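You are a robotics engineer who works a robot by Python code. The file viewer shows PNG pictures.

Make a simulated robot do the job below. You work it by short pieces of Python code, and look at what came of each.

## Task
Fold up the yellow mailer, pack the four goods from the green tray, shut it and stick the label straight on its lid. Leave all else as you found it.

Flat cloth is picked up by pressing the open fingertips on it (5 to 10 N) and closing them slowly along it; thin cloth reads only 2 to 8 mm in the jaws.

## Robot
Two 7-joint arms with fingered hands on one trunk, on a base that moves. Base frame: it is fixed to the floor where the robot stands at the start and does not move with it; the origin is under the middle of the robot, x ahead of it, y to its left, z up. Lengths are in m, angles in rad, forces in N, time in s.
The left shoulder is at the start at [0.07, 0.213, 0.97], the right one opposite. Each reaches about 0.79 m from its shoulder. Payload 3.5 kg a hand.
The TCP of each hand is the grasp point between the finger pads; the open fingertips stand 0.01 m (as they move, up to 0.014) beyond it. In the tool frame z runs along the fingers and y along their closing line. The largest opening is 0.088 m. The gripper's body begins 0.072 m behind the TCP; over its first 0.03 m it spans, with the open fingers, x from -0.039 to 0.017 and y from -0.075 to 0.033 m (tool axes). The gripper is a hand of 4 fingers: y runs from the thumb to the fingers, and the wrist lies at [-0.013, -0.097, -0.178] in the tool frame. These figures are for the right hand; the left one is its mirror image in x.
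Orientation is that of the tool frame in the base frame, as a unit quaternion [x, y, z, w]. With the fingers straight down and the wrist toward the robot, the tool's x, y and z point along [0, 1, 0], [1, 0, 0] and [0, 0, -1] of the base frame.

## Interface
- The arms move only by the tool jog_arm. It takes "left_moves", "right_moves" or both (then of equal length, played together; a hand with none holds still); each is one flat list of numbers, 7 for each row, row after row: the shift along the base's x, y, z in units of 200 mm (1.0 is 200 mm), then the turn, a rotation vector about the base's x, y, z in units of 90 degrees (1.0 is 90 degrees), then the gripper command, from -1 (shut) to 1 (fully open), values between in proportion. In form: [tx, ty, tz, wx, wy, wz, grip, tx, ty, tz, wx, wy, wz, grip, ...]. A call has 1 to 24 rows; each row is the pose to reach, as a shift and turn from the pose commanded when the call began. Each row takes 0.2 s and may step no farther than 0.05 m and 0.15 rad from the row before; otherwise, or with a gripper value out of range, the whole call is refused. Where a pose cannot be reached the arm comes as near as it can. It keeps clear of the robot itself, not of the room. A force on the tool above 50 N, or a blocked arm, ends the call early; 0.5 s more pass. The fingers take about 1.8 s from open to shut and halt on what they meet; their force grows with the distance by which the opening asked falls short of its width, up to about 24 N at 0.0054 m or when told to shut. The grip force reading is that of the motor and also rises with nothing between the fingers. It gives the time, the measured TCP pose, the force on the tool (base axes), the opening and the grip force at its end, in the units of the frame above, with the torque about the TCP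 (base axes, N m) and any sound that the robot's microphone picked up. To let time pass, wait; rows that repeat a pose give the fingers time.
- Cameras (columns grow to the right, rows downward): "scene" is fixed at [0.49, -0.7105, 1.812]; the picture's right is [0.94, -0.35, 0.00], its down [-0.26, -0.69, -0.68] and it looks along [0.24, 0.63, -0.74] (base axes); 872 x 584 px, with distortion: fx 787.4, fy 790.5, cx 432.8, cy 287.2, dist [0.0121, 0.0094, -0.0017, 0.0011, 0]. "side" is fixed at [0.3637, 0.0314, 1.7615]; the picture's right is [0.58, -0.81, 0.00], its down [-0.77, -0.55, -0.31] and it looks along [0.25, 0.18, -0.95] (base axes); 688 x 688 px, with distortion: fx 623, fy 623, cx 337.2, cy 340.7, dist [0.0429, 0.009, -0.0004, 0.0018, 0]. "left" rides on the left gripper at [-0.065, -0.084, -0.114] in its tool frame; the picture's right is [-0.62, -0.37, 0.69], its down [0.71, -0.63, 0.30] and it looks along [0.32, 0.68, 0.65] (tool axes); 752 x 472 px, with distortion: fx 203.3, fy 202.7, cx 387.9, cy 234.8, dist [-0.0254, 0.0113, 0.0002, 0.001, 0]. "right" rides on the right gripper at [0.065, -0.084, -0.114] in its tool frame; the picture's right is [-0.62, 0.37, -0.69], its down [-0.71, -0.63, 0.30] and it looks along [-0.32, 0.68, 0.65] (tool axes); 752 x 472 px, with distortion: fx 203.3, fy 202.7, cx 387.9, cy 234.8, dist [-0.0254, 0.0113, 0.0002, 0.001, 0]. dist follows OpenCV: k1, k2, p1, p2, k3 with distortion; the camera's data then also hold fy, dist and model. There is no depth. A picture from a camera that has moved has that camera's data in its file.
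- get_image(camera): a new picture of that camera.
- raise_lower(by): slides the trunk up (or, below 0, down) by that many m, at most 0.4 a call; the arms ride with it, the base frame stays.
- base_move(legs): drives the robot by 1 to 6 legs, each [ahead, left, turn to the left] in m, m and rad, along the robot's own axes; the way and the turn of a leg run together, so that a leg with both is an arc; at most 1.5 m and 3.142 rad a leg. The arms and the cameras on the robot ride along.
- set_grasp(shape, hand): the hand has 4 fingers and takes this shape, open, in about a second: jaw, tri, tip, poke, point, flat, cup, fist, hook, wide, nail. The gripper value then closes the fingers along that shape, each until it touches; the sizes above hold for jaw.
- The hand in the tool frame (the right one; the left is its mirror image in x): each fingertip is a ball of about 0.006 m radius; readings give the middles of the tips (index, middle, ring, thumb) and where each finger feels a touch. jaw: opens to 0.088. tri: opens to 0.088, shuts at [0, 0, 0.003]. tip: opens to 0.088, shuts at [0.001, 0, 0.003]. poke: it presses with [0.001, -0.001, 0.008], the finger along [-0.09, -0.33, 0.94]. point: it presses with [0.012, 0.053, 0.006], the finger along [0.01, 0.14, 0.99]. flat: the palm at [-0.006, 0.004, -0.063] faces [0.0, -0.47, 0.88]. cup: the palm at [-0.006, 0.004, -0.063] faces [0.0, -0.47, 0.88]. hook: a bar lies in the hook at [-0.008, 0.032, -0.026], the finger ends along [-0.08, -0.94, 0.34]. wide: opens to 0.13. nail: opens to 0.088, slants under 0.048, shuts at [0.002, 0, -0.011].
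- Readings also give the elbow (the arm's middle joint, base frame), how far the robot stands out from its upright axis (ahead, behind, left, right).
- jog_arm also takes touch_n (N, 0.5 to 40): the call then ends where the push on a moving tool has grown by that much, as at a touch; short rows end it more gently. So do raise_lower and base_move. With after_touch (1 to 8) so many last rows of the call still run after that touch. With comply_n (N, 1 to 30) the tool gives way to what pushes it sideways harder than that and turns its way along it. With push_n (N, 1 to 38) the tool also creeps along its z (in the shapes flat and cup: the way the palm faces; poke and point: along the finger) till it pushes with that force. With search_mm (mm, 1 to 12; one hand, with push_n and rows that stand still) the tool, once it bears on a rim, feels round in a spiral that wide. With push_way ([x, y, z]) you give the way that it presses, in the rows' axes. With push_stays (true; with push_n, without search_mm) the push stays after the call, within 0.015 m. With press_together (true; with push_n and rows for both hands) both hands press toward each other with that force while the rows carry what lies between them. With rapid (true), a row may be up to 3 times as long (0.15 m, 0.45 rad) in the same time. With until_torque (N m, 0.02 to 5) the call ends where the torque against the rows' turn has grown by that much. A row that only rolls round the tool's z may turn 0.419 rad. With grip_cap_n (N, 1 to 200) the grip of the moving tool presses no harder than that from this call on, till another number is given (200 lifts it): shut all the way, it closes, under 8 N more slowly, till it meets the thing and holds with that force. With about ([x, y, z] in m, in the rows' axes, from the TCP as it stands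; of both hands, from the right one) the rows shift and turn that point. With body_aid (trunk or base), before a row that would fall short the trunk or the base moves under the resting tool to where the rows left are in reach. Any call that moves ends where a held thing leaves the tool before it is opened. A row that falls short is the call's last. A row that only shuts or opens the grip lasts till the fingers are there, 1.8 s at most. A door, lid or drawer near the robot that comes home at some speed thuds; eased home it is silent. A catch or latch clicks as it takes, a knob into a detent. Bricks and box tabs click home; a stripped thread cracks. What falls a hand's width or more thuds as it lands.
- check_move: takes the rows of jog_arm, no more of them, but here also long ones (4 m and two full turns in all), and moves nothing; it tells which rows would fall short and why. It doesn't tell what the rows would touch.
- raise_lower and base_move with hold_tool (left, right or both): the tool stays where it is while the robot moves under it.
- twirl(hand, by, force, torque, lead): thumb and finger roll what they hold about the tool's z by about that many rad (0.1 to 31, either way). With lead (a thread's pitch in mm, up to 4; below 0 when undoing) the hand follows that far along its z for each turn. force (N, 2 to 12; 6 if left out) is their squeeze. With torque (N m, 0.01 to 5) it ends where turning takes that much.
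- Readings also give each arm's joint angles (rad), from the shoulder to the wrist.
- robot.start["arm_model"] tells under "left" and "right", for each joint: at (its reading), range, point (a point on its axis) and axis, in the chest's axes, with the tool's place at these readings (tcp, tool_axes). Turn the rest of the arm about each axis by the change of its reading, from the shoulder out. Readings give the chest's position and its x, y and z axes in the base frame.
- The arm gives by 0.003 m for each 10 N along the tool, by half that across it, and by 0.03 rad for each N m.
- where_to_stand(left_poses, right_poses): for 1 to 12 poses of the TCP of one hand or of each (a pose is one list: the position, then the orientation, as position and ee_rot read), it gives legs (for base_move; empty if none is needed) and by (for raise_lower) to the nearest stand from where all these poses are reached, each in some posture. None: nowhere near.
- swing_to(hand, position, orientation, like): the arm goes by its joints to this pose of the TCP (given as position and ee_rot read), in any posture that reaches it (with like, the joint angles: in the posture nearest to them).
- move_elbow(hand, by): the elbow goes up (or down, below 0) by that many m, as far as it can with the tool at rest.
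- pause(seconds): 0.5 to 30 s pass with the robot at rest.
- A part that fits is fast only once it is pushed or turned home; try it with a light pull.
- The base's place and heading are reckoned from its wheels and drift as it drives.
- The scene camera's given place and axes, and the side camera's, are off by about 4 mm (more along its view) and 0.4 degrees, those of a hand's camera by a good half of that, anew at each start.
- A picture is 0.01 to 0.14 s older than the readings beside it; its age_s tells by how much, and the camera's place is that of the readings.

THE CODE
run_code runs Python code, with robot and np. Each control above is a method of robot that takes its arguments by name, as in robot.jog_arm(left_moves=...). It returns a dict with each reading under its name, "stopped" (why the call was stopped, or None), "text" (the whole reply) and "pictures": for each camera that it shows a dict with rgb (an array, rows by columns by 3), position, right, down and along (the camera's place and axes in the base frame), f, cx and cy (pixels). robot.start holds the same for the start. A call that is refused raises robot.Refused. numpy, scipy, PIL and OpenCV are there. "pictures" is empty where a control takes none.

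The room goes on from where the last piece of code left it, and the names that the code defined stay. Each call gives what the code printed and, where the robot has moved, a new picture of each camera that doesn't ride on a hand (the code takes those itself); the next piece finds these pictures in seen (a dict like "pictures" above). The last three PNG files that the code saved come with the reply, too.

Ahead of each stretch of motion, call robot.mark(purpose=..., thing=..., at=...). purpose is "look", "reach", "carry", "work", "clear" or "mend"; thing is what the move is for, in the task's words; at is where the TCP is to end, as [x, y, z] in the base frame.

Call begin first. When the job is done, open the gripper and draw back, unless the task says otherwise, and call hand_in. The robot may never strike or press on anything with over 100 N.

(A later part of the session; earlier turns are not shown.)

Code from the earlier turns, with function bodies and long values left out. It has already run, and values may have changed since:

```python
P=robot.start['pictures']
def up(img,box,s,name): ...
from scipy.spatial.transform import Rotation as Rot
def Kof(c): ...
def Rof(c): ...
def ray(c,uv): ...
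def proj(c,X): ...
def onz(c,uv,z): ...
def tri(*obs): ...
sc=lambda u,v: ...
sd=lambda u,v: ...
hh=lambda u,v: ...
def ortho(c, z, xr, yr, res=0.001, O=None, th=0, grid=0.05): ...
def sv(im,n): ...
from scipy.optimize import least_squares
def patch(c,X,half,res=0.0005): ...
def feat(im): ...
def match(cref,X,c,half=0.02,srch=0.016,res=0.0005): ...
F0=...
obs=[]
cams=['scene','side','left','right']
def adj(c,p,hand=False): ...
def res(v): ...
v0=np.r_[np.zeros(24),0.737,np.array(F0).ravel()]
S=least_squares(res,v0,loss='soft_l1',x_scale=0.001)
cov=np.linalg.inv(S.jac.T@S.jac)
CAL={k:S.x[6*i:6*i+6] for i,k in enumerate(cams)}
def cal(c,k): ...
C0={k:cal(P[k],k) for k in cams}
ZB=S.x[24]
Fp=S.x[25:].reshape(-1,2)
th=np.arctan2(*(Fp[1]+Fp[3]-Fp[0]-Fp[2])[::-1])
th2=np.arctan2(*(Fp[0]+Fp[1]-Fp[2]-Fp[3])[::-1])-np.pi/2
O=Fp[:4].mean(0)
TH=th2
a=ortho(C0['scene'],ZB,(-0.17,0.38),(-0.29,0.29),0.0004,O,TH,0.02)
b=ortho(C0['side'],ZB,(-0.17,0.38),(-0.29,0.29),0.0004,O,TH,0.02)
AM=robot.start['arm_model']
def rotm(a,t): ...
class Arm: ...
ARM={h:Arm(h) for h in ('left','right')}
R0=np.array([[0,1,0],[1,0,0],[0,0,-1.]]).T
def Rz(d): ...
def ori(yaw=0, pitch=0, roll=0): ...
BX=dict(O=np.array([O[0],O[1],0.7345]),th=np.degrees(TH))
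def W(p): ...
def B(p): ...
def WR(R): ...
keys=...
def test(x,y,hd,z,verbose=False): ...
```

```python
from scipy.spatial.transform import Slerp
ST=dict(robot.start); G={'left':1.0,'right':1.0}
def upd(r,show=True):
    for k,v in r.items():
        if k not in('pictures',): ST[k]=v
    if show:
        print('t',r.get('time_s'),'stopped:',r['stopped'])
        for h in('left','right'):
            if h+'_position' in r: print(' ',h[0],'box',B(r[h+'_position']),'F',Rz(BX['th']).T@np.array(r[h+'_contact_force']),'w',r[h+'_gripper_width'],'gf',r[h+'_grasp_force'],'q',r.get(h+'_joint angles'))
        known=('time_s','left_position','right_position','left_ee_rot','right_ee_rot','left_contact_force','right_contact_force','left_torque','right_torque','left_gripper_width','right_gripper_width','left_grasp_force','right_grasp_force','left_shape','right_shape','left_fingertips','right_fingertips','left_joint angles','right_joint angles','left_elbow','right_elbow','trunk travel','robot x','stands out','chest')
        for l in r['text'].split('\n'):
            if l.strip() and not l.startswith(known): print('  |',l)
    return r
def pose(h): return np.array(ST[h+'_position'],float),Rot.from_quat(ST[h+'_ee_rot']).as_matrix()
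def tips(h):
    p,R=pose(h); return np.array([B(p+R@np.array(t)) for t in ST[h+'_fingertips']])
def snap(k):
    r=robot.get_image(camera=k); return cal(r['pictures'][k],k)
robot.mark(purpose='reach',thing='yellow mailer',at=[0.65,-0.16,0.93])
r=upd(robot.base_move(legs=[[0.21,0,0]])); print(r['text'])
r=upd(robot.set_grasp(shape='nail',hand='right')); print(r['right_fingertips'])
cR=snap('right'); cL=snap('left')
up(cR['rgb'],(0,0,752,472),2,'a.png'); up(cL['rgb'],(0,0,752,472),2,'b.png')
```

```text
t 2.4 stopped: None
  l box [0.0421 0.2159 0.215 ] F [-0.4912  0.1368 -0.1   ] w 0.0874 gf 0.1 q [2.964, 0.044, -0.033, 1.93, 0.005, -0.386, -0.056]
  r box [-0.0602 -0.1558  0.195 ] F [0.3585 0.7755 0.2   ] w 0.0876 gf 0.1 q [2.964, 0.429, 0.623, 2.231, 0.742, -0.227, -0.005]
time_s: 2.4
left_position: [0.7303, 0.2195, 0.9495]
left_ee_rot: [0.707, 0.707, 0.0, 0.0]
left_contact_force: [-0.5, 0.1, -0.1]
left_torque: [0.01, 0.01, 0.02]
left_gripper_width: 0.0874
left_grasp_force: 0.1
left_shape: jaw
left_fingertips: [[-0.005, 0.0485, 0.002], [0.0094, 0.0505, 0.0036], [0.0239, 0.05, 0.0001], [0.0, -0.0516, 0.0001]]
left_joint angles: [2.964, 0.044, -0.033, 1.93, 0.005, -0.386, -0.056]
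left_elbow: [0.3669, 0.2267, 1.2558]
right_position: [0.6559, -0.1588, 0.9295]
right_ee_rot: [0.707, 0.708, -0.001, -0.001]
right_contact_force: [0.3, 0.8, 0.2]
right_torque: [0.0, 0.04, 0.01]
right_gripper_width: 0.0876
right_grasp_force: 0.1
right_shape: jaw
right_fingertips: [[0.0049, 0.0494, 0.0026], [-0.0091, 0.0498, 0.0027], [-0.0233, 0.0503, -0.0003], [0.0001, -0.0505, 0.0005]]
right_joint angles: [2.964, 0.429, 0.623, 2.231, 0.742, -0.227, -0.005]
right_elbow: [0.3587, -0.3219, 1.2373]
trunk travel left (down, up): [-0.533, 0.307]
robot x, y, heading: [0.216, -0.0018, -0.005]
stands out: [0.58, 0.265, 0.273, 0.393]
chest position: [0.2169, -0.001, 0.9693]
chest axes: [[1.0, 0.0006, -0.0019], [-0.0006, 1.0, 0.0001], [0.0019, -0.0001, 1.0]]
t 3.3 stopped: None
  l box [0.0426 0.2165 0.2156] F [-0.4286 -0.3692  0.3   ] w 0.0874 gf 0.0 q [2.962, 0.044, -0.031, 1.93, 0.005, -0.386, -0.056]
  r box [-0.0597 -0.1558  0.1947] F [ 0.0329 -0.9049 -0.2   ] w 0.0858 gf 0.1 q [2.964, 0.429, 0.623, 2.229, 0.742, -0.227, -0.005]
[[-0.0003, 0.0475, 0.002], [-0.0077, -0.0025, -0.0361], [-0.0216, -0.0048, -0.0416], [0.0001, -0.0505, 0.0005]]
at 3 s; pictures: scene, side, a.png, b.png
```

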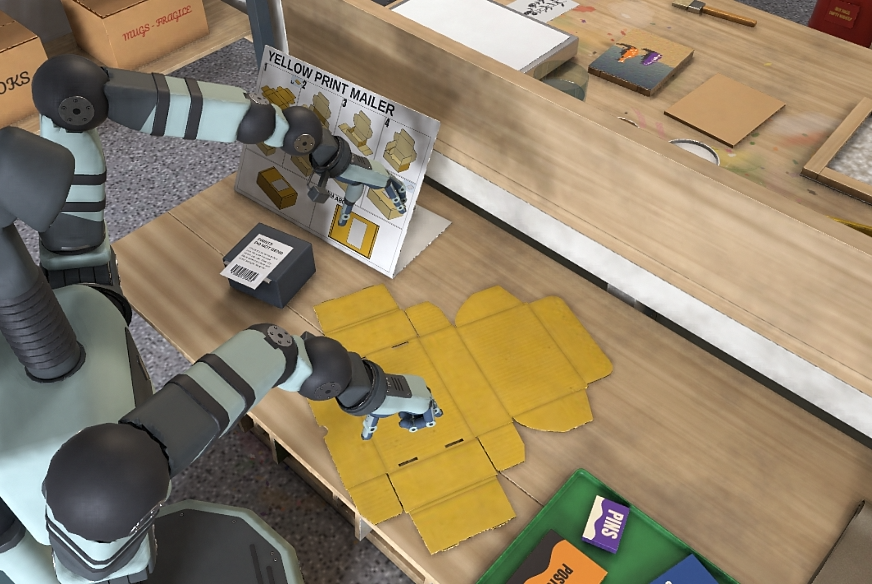

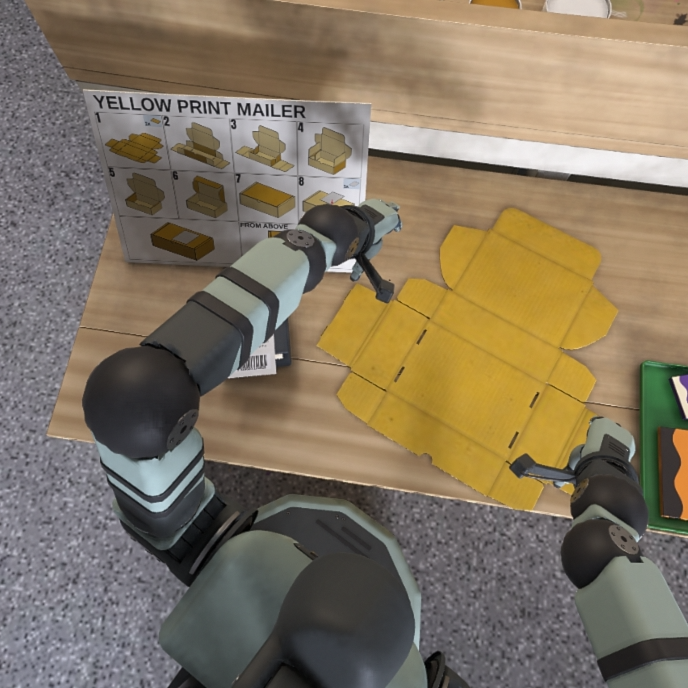

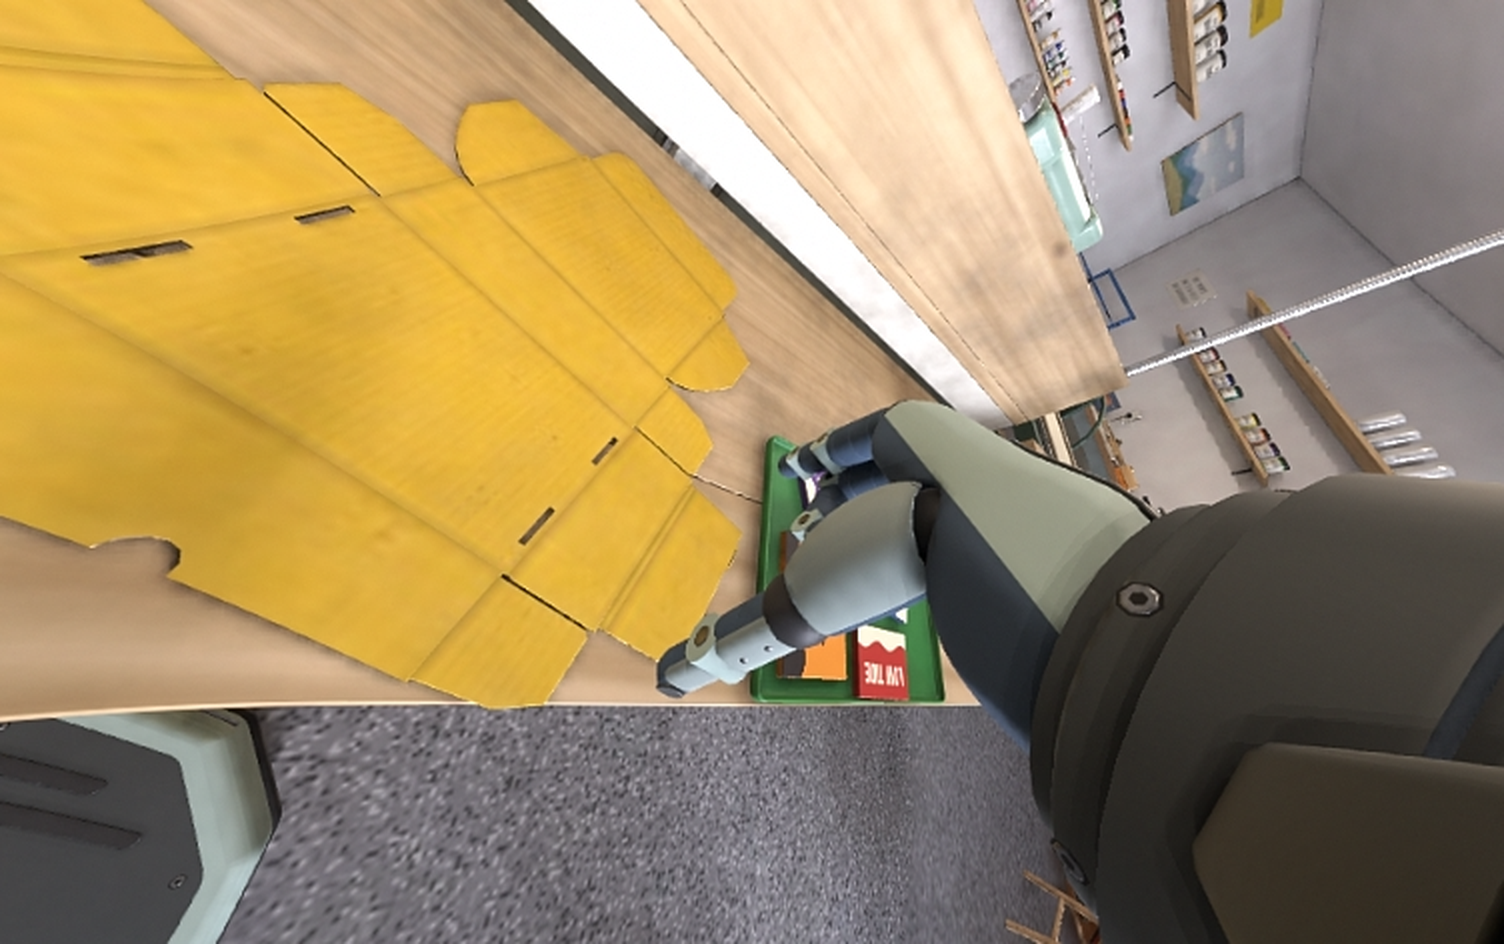

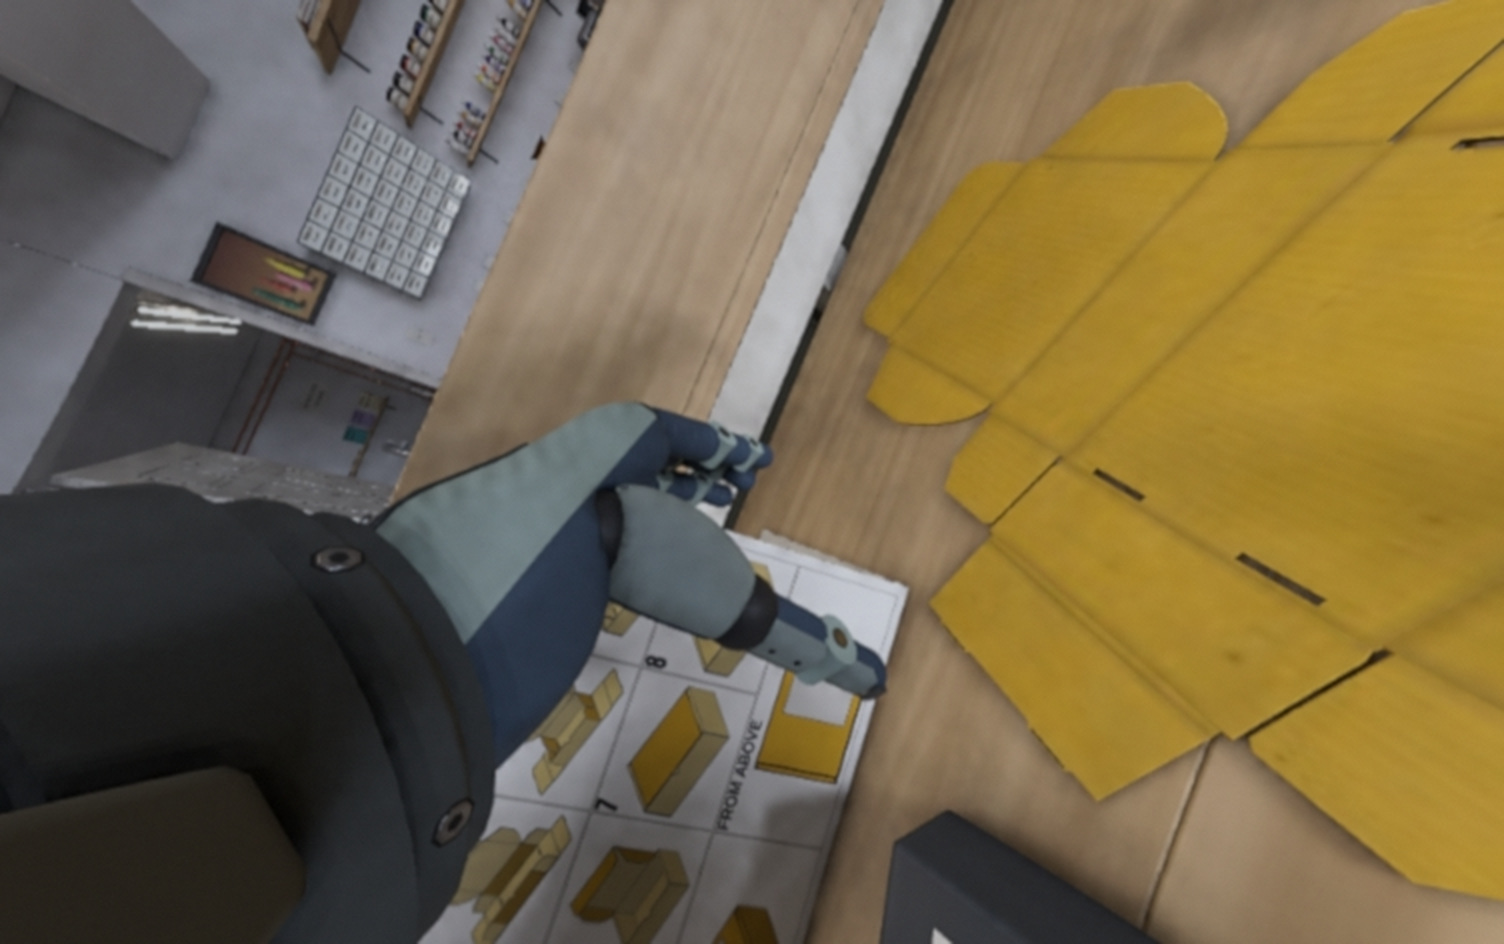

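```python
P1={k:robot.get_image(camera=k)['pictures'][k] for k in('left','right')}
obs1=[]
for i,(x,y) in enumerate(F0):
    X=onz(C0['scene'],obs[i]['scene'],ZB); o={}; s=''
    for k in ['left','right']:
        c=cal(P1[k],k); uv=proj(c,X)[0]
        if not(20<uv[0]<732 and 20<uv[1]<452): continue
        Y,m=match(C0['scene'],X,c); s+=f' {k} {m:.2f} {(Y-X)[:2]*1000}'
        if m>0.8: o[k]=proj(c,Y)[0]
    obs1.append(o); print(i,s)
def shiftcam(c,d):
    c=dict(c); Rm=rotm([0,0,1],d[2]); p0=np.array([0.216,0,0]); c['position']=Rm@(c['position']-p0)+p0+[d[0],d[1],0]
    for k in('right','down','along'): c[k]=Rm@c[k]
    return c
def res2(v):
    r=list(res(v[:-3])); d=v[-3:]; r+=list(d/np.array([0.004,0.004,0.005]))
    C={k:shiftcam(adj(P1[k],v[6*i:6*i+6]),d) for i,k in enumerate(cams) if i>=2}
    for j,o in enumerate(obs1):
        X=np.array([v[25+2*j],v[26+2*j],v[24]])
        for k,uv in o.items(): r+=list((proj(C[k],X)[0]-uv)/0.7)
    return np.array(r)
S2=least_squares(res2,np.r_[S.x,0,0,0],loss='soft_l1',x_scale=0.001)
print(S2.cost,S2.x[:24].reshape(4,6)*1000,S2.x[24],S2.x[-3:])
cov=np.linalg.inv(S2.jac.T@S2.jac); print('sd',np.sqrt(np.diag(cov))[24:27],np.sqrt(np.diag(cov))[-3:])
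```

```text
0  left 0.77 [ 3.5 -1. ] right 0.59 [4.5 2. ]
1  left 0.83 [ 3.5 -1.5] right 0.83 [3. 2.]
2  right 0.92 [3.  1.5]
3  right 0.91 [3.5 2. ]
4  left 0.97 [3. 1.]
5  left 0.98 [3.5 1.5]
6  right 0.66 [ 2. 16.]
7  right 0.87 [2.  3.5]
8  left 0.99 [5. 1.] right 0.99 [4.5 3. ]
9  left 0.95 [ 5.5 -1.5] right 0.96 [3.5 2. ]
10  left 0.92 [4. 1.] right 0.78 [4.  4.5]
11  left 0.82 [4.  0.5] right 0.89 [3.5 2. ]
12  right 0.83 [ 4.5 -0.5]
13  left 0.88 [3.5 2. ]
14  right 0.96 [3.  1.5]
15  left 0.97 [3.5 1.5] right 0.95 [3.5 2.5]
16  right 0.91 [3. 2.]
17  left 0.99 [6. 0.] right 0.99 [4.5 3. ]
18  left 0.96 [5.5 0. ] right 0.96 [4. 3.]
19  left 0.31 [ 2.5 16. ]
20  right 0.95 [3. 2.]
21  left 0.87 [ 3.5 -0.5] right 0.83 [3.5 1.5]
22  left 0.23 [4. 0.] right 0.91 [3.5 1.5]
23  left 0.46 [4.5 1.5]
24  left 0.99 [4. 1.] right 1.00 [4.  2.5]
25  right 0.97 [3.5 2. ]
30.51775141308366 [[-0.0296  0.1383  1.1718 -1.2221  0.8704  2.3261]
 [ 0.5259 -0.7644 -1.7251 -2.9119 -4.5441  3.6715]
 [ 0.556   1.1713  1.7088  1.4659 -0.0288 -1.338 ]
 [ 1.2499 -0.0771 -0.7188  1.651   0.9786 -1.7256]] 0.735917718294434 [-0.0032 -0.0006 -0.0011]
sd [0.0029 0.0025 0.0018] [0.0011 0.0011 0.0015]
at 3 s; pictures: none, as the robot has not moved
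```

```python
CAL={k:S2.x[6*i:6*i+6] for i,k in enumerate(cams)}; DO=S2.x[-3:].copy(); ZB=S2.x[24]
def cal(c,k):
    c=adj(c,CAL[k])
    return shiftcam(c,-DO) if k in('scene','side') else c
C0={k:cal(P[k],k) for k in('scene','side')}
Fs=np.array([[onz(C0[k],obs[j][k],ZB) for j in range(4)] for k in C0]).mean(0)
O=Fs.mean(0)[:2]; BX=dict(O=np.array([O[0],O[1],ZB-0.002]),th=4.25); print(BX)
def gw(w): return float(np.clip(2*w/0.088-1,-1,1))
def cur(h):
    p,R=pose(h); return B(p),Rz(BX['th']).T@R,G[h]
def seg(ws,n=None,dp=0.03,dr=0.11,ease=True,dg=0.22,rad=0.5):
    # ws: waypoints (p,R,g) in the box frame, first = start; rounded corners, eased; returns n poses
    L=[max(np.linalg.norm(np.array(b[0])-a[0])/dp,Rot.from_matrix(b[1]@a[1].T).magnitude()/dr,abs(b[2]-a[2])/dg,1e-3) for a,b in zip(ws,ws[1:])]
    s=np.r_[0,np.cumsum(L)]; N=n or max(1,int(np.ceil(s[-1]*(1.25 if ease else 1))))
    t=np.arange(1,N+1)/N
    if ease: t=0.5*t+0.5*(0.5-0.5*np.cos(np.pi*t))
    t=np.clip(t*s[-1],0,s[-1]); Pp=np.array([w[0] for w in ws],float); sl=Slerp(s,Rot.from_matrix([w[1] for w in ws]))
    out=[]
    for x in t:
        w=min(rad,x,s[-1]-x); xs=x+w*np.linspace(-1,1,5)
        out.append((np.array([np.interp(xs,s,Pp[:,i]).mean() for i in range(3)]),sl(x).as_matrix(),float(np.interp(x,s,[w_[2] for w_ in ws]))))
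    return out
def rows(h,ps,start=None):
    p0,Rs=(start or cur(h))[:2]; Rb=Rz(BX['th']); o=[]
    for p,R,g in ps:
        o+=list(Rb@(np.array(p)-p0)/0.2)+list(Rb@Rot.from_matrix(R@Rs.T).as_rotvec()/(np.pi/2))+[float(np.clip(g,-1,1))]
    return [float(x) for x in o]
LAST={}
def play(left=None,right=None,check=False,show=True,start={},**kw):
    a={}
    n=max(len(x) for x in(left,right) if x)
    for h,ps in(('left',left),('right',right)):
        if ps: ps=list(ps)+[ps[-1]]*(n-len(ps)); a[h+'_moves']=rows(h,ps,start.get(h))
    if check: print(robot.check_move(**a)['text']); return
    r=upd(robot.jog_arm(**a,**kw),show)
    for h,ps in(('left',left),('right',right)):
        if ps: G[h]=ps[-1][2]; LAST[h]=ps[-1]
    return r
def go(left=None,right=None,n=None,dp=0.03,dr=0.11,check=False,**kw):
    w={h:[cur(h)]+list(x) for h,x in(('left',left),('right',right)) if x}
    n=n or min(24,max(len(seg(v,dp=dp,dr=dr)) for v in w.values()))
    return play(check=check,**{h:seg(v,n,dp=dp,dr=dr) for h,v in w.items()},**kw)
def mk(pur,thing,p): robot.mark(purpose=pur,thing=thing,at=[round(float(x),3) for x in W(p)])
Lw=[((0.02,0.06,0.022),ori(-45),-0.2)]; Rw=[((-0.135,-0.035,0.035),ori(10),gw(0.04))]
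go(left=Lw,right=Rw,check=True)
```

```text
{'O': array([0.7081, 0.0023, 0.7339]), 'th': 4.25}
every row is in reach
left fingertips at the last pose, as now bent (base frame): [[0.757, 0.028, 0.754], [0.767, 0.038, 0.753], [0.776, 0.049, 0.756], [0.685, 0.097, 0.755]]
right fingertips at the last pose, as now bent (base frame): [[0.621, -0.03, 0.767], [0.573, -0.051, 0.805], [0.574, -0.064, 0.811], [0.525, -0.054, 0.768]]
at 3 s; pictures: scene, side
```

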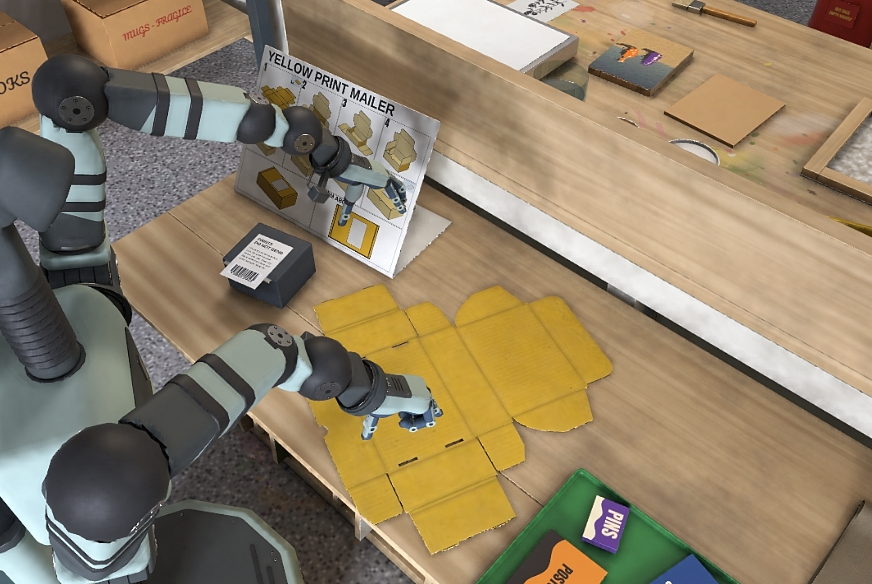

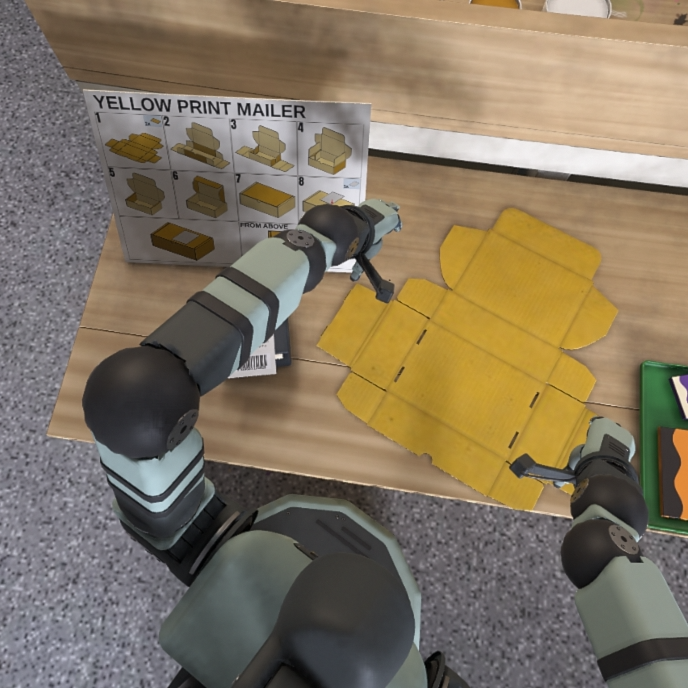

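```python
mk('reach','yellow mailer',(-0.135,-0.035,0.035))
go(left=Lw,right=Rw)
print(ST['right_fingertips'],ST['left_fingertips'])
mk('work','yellow mailer',(0.02,0.06,0.011))
p,R,g=cur('left')
play(left=[(p+[0,0,-0.003*i],R,g) for i in range(1,7)],touch_n=3)
print(tips('left'),tips('right'),ST['chest position'])
cR=snap('right'); cL=snap('left')
up(cR['rgb'],(260,150,520,400),5,'a.png'); up(cL['rgb'],(0,0,752,472),2,'b.png')
```

```text
t 6.4 stopped: None
  l box [0.02   0.0607 0.0214] F [-1.3261 -0.3026 -0.1   ] w 0.0347 gf 0.1 q [2.433, -0.037, 0.161, 1.936, -0.264, 0.054, -0.524]
  r box [-0.1356 -0.0356  0.0345] F [ 0.0553 -0.6058  0.6   ] w 0.0408 gf 0.1 q [2.475, 0.056, 0.949, 2.505, 0.857, 0.379, 0.464]
  | left joints allow a turn about the tool's z of: [3.491, -0.698]
  | right joints allow a turn about the tool's z of: [0.698, -3.142]
[[0.0012, 0.0257, -0.0107], [-0.007, -0.0029, -0.0387], [-0.0208, -0.006, -0.0457], [0.0007, -0.0275, -0.0124]] [[-0.0042, 0.0237, 0.0043], [0.009, 0.023, 0.0023], [0.0221, 0.0236, 0.0006], [-0.0001, -0.024, 0.0027]]
t 7.7 stopped: stopped in row 4 (left hand): the force on the tool changed by as much as was asked; the commanded pose now lies on the row's line, as far along as the tool got
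  l box [0.0214 0.061  0.0179] F [-0.7533  0.6576 -0.5   ] w 0.0347 gf 0.0 q [2.419, -0.037, 0.157, 1.93, -0.265, 0.061, -0.529]
  r box [-0.1355 -0.0357  0.0346] F [ 0.6132  0.155  -0.1   ] w 0.0408 gf 0.1 q [2.475, 0.056, 0.949, 2.505, 0.855, 0.379, 0.464]
  | left joints allow a turn about the tool's z of: [3.491, -0.698]
  | stopped in row 4 (left hand): the force on the tool changed by as much as was asked; the commanded pose now lies on the row's line, as far along as the tool got
[[0.0353 0.0414 0.0136]
 [0.0441 0.0512 0.0155]
 [0.0537 0.0601 0.0172]
 [0.0042 0.0778 0.0152]] [[-0.1104 -0.0301  0.0453]
 [-0.1373 -0.0429  0.0733]
 [-0.138  -0.057   0.0804]
 [-0.1628 -0.0396  0.047 ]] [0.2168, 0.0007, 0.9693]
at 8 s; pictures: scene, side, a.png, b.png
```

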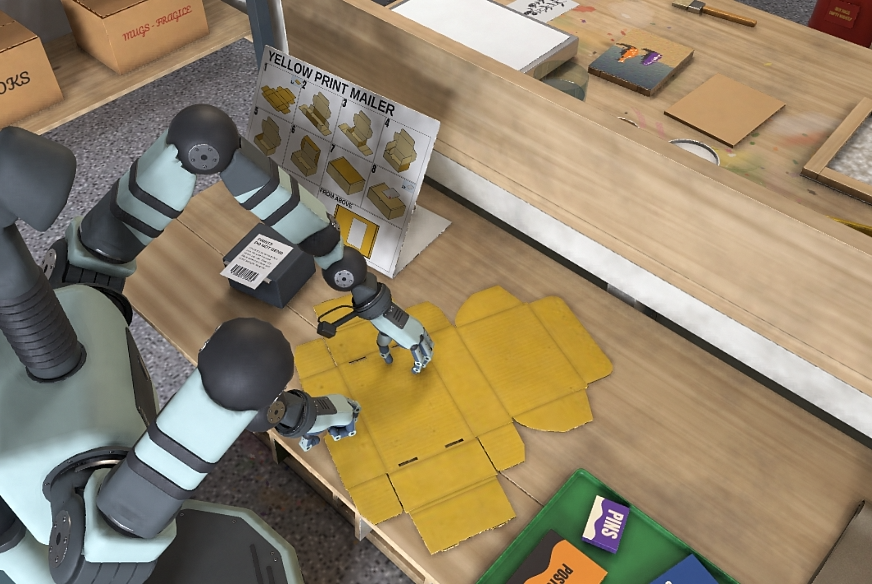

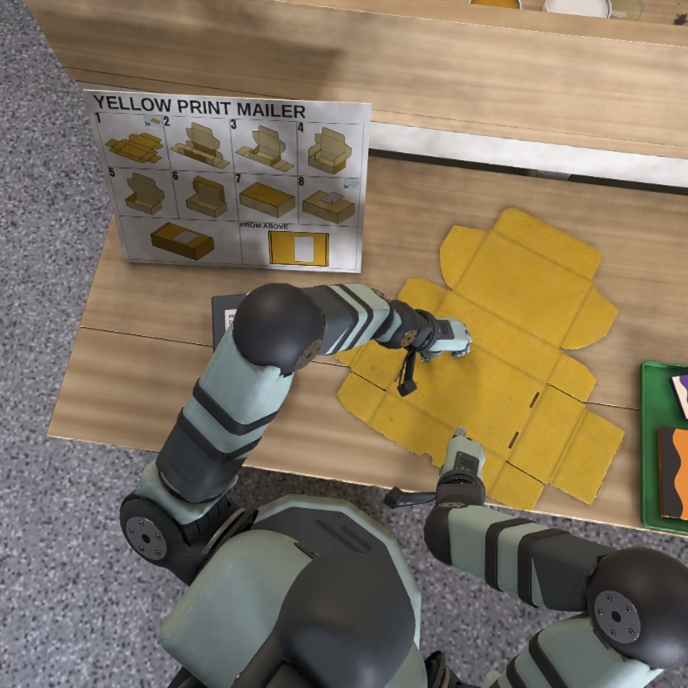

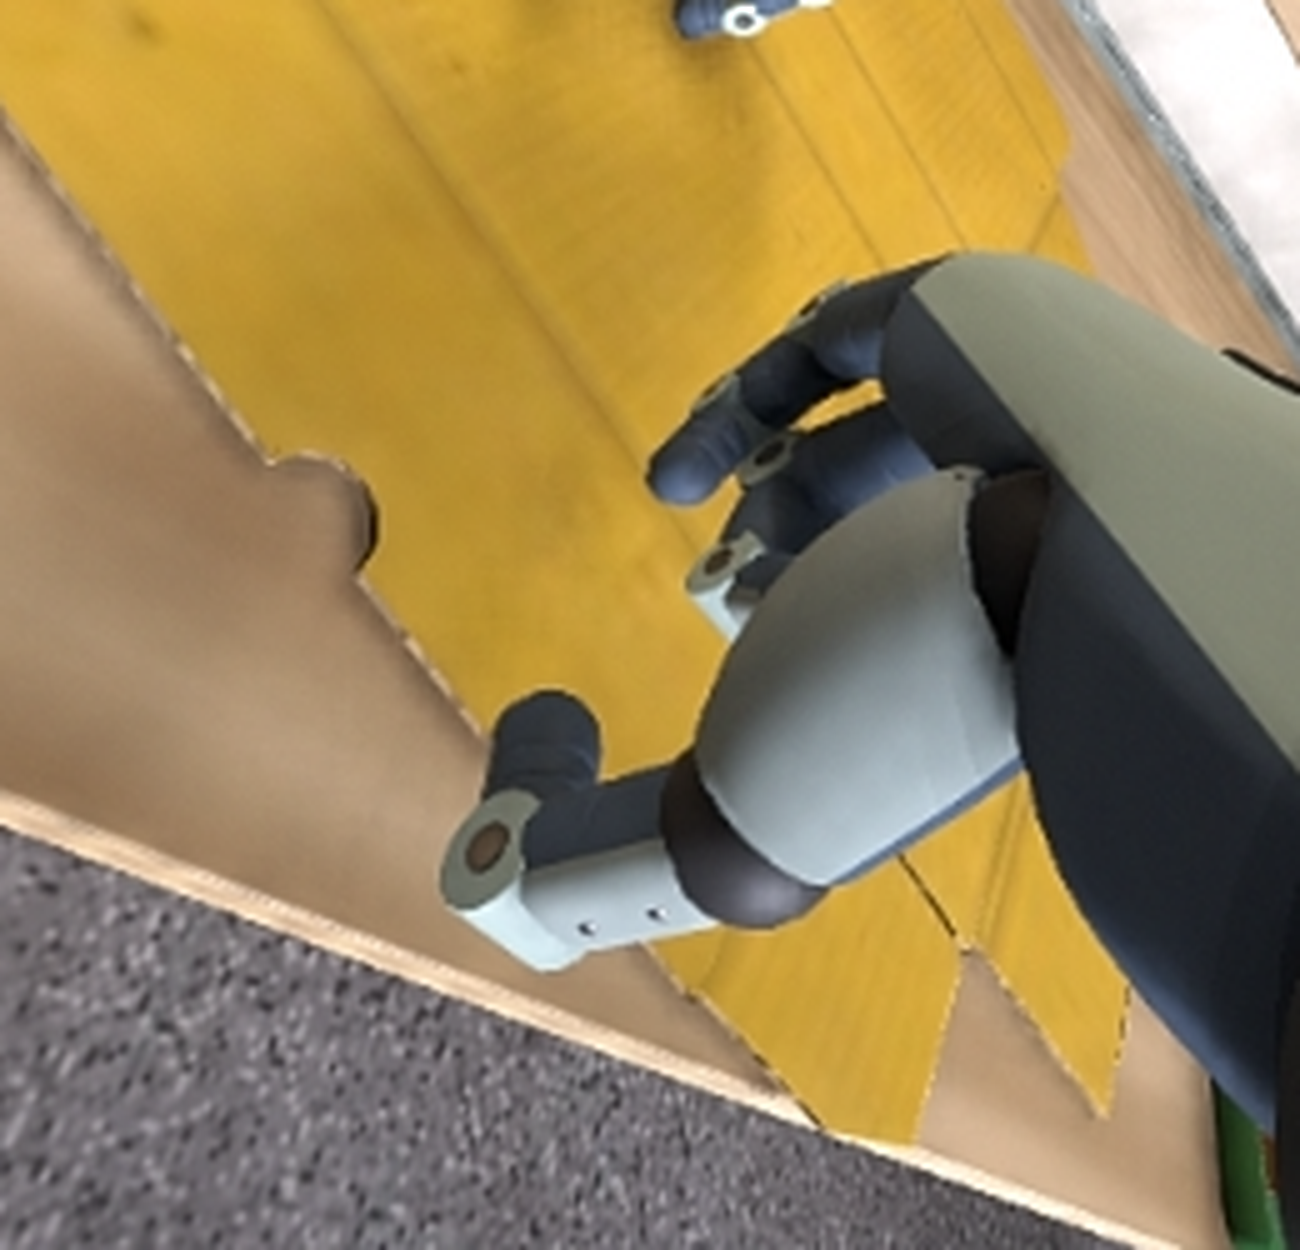

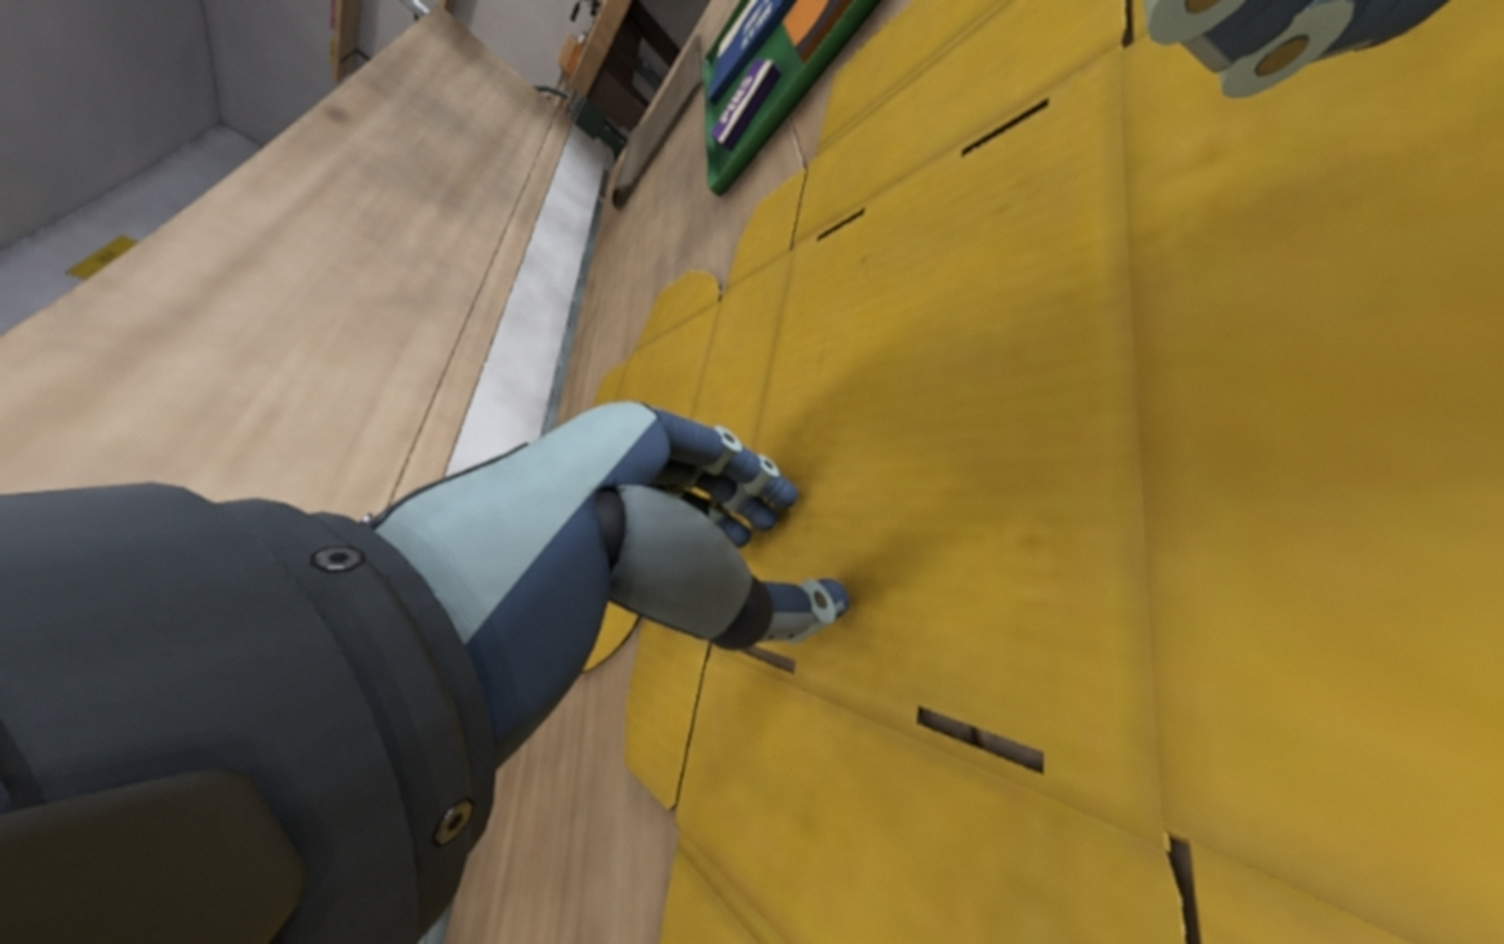

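```python
p,R,g=cur('left')
r=play(left=[(p,R,g)]*4,push_n=6,push_stays=True)
print(tips('left')); print(r['text'])
```

```text
t 8.8 stopped: None
  l box [0.0214 0.0608 0.0175] F [-0.0148 -0.1995  4.6   ] w 0.0354 gf 0.1 q [2.416, -0.037, 0.157, 1.93, -0.265, 0.066, -0.529]
  r box [-0.1358 -0.0357  0.0346] F [-0.4986  0.0371 -0.8   ] w 0.0408 gf 0.1 q [2.473, 0.056, 0.949, 2.505, 0.855, 0.38, 0.464]
  | left_mean force: [0.36, 0.71, 5.38]
  | left_still pressing with: 6
  | left_touch: [[-0.009, 0.0244, 0.01], -, -, [-0.0039, -0.0271, 0.0098]]
  | right_mean force: [0.05, -0.23, 0.02]
  | left joints allow a turn about the tool's z of: [3.491, -0.698]
[[0.0347 0.04   0.0145]
 [0.0447 0.0507 0.0146]
 [0.0537 0.0598 0.0168]
 [0.0043 0.0777 0.0148]]
time_s: 8.8
left_position: [0.7249, 0.0646, 0.7514]
left_ee_rot: [0.909, 0.417, -0.001, 0.001]
left_contact_force: [0.0, -0.2, 4.6]
left_mean force: [0.36, 0.71, 5.38]
left_still pressing with: 6
left_torque: [-0.02, 0.04, 0.03]
left_gripper_width: 0.0354
left_grasp_force: 0.1
left_shape: jaw
left_fingertips: [[-0.0053, 0.0242, 0.003], [0.0093, 0.0237, 0.0029], [0.0221, 0.0236, 0.0006], [-0.0001, -0.024, 0.0027]]
left_touch: [[-0.009, 0.0244, 0.01], -, -, [-0.0039, -0.0271, 0.0098]]
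left_joint angles: [2.416, -0.037, 0.157, 1.93, -0.265, 0.066, -0.529]
left_elbow: [0.5012, 0.1955, 1.1717]
right_position: [0.5753, -0.0433, 0.7685]
right_ee_rot: [0.616, 0.788, -0.001, 0.002]
right_contact_force: [-0.5, 0.0, -0.8]
right_mean force: [0.05, -0.23, 0.02]
right_torque: [-0.01, -0.02, 0.02]
right_gripper_width: 0.0408
right_grasp_force: 0.1
right_shape: nail
right_fingertips: [[0.0012, 0.0257, -0.0107], [-0.007, -0.0029, -0.0387], [-0.0208, -0.006, -0.0457], [0.0007, -0.0275, -0.0124]]
right_joint angles: [2.473, 0.056, 0.949, 2.505, 0.855, 0.38, 0.464]
right_elbow: [0.4805, -0.2045, 1.1912]
left joints allow a turn about the tool's z of: [3.491, -0.698]
trunk travel left (down, up): [-0.533, 0.307]
robot x, y, heading: [0.216, -0.0018, -0.005]
stands out: [0.568, 0.265, 0.268, 0.284]
chest position: [0.2165, 0.0007, 0.9698]
chest axes: [[1.0, 0.0005, -0.0024], [-0.0005, 1.0, -0.0001], [0.0024, 0.0001, 1.0]]
at 9 s; pictures: scene, side
```

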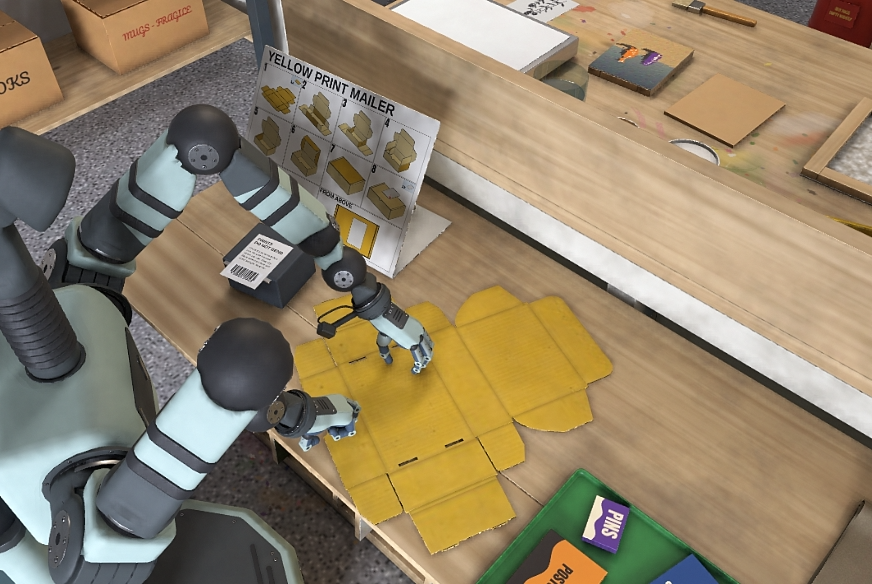

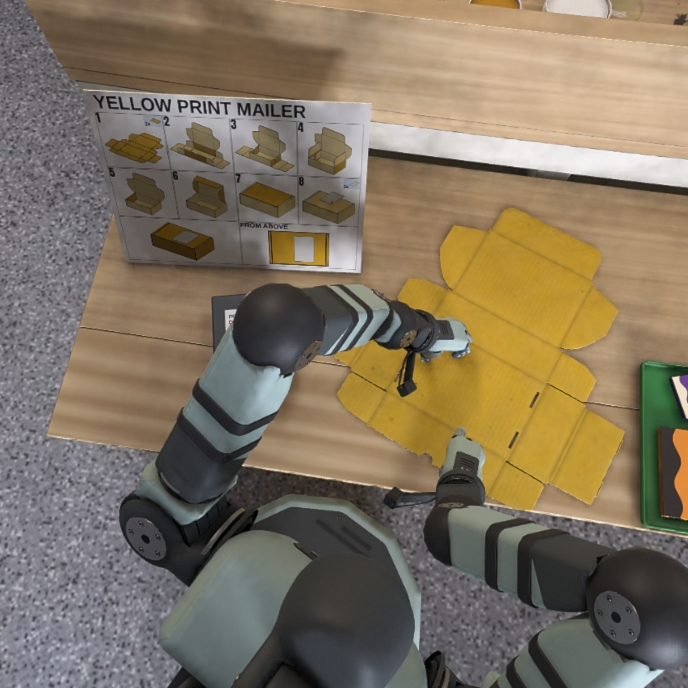

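```python
P2={k:robot.get_image(camera=k)['pictures'][k] for k in('left','right')}
def res3(v): return np.r_[res2(v),(v[24]-0.7414)/0.0003]
S3=least_squares(res3,S2.x,loss='soft_l1',x_scale=0.001) if False else least_squares(lambda v:res2(np.r_[v[:24],0.7414,v[24:]]),np.delete(S2.x,24),loss='soft_l1',x_scale=0.001)
x3=np.r_[S3.x[:24],0.7414,S3.x[24:]]
print(S3.cost,x3[:24].reshape(4,6)*1000,x3[-3:])
CAL={k:x3[6*i:6*i+6] for i,k in enumerate(cams)}; DO=x3[-3:].copy(); ZB=0.7414
C0={k:cal(P[k],k) for k in('scene','side')}
Fs=np.array([[onz(C0[k],obs[j][k],ZB) for j in range(4)] for k in C0]).mean(0); print(Fs)
O=Fs.mean(0)[:2]; BX=dict(O=np.array([O[0],O[1],ZB-0.0016]),th=4.25); print(BX)
def bortho(c,h,ur,vr,res=0.0004,grid=0.02): return ortho(c,BX['O'][2]+h,ur,vr,res,BX['O'],np.radians(BX['th']),grid)
sv(np.hstack([bortho(cal(P2[k],k),0.0016,(-0.17,0.17),(-0.2,0.2),0.0005) for k in('left','right')]),'a.png')
sv(bortho(C0['side'],0.0016,(-0.17,0.38),(-0.29,0.29)),'b.png')
```

```text
32.199685283784206 [[-1.197  -0.3426  5.3899 -1.7043  2.4732  2.0677]
 [ 0.6233 -0.449  -0.4781 -1.5491 -4.4782  3.9145]
 [ 0.048   0.2675 -1.6666  0.9367 -0.1501 -0.8128]
 [ 3.1387 -0.5179 -3.4112  1.3497  1.0503 -1.6087]] [-0.0048 -0.0007 -0.0008]
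[[ 0.6587  0.105   0.7414]
 [ 0.7379  0.1107  0.7414]
 [ 0.6752 -0.1074  0.7414]
 [ 0.7534 -0.1012  0.7414]]
{'O': array([0.7063, 0.0018, 0.7398]), 'th': 4.25}
at 9 s; pictures: a.png, b.png
```

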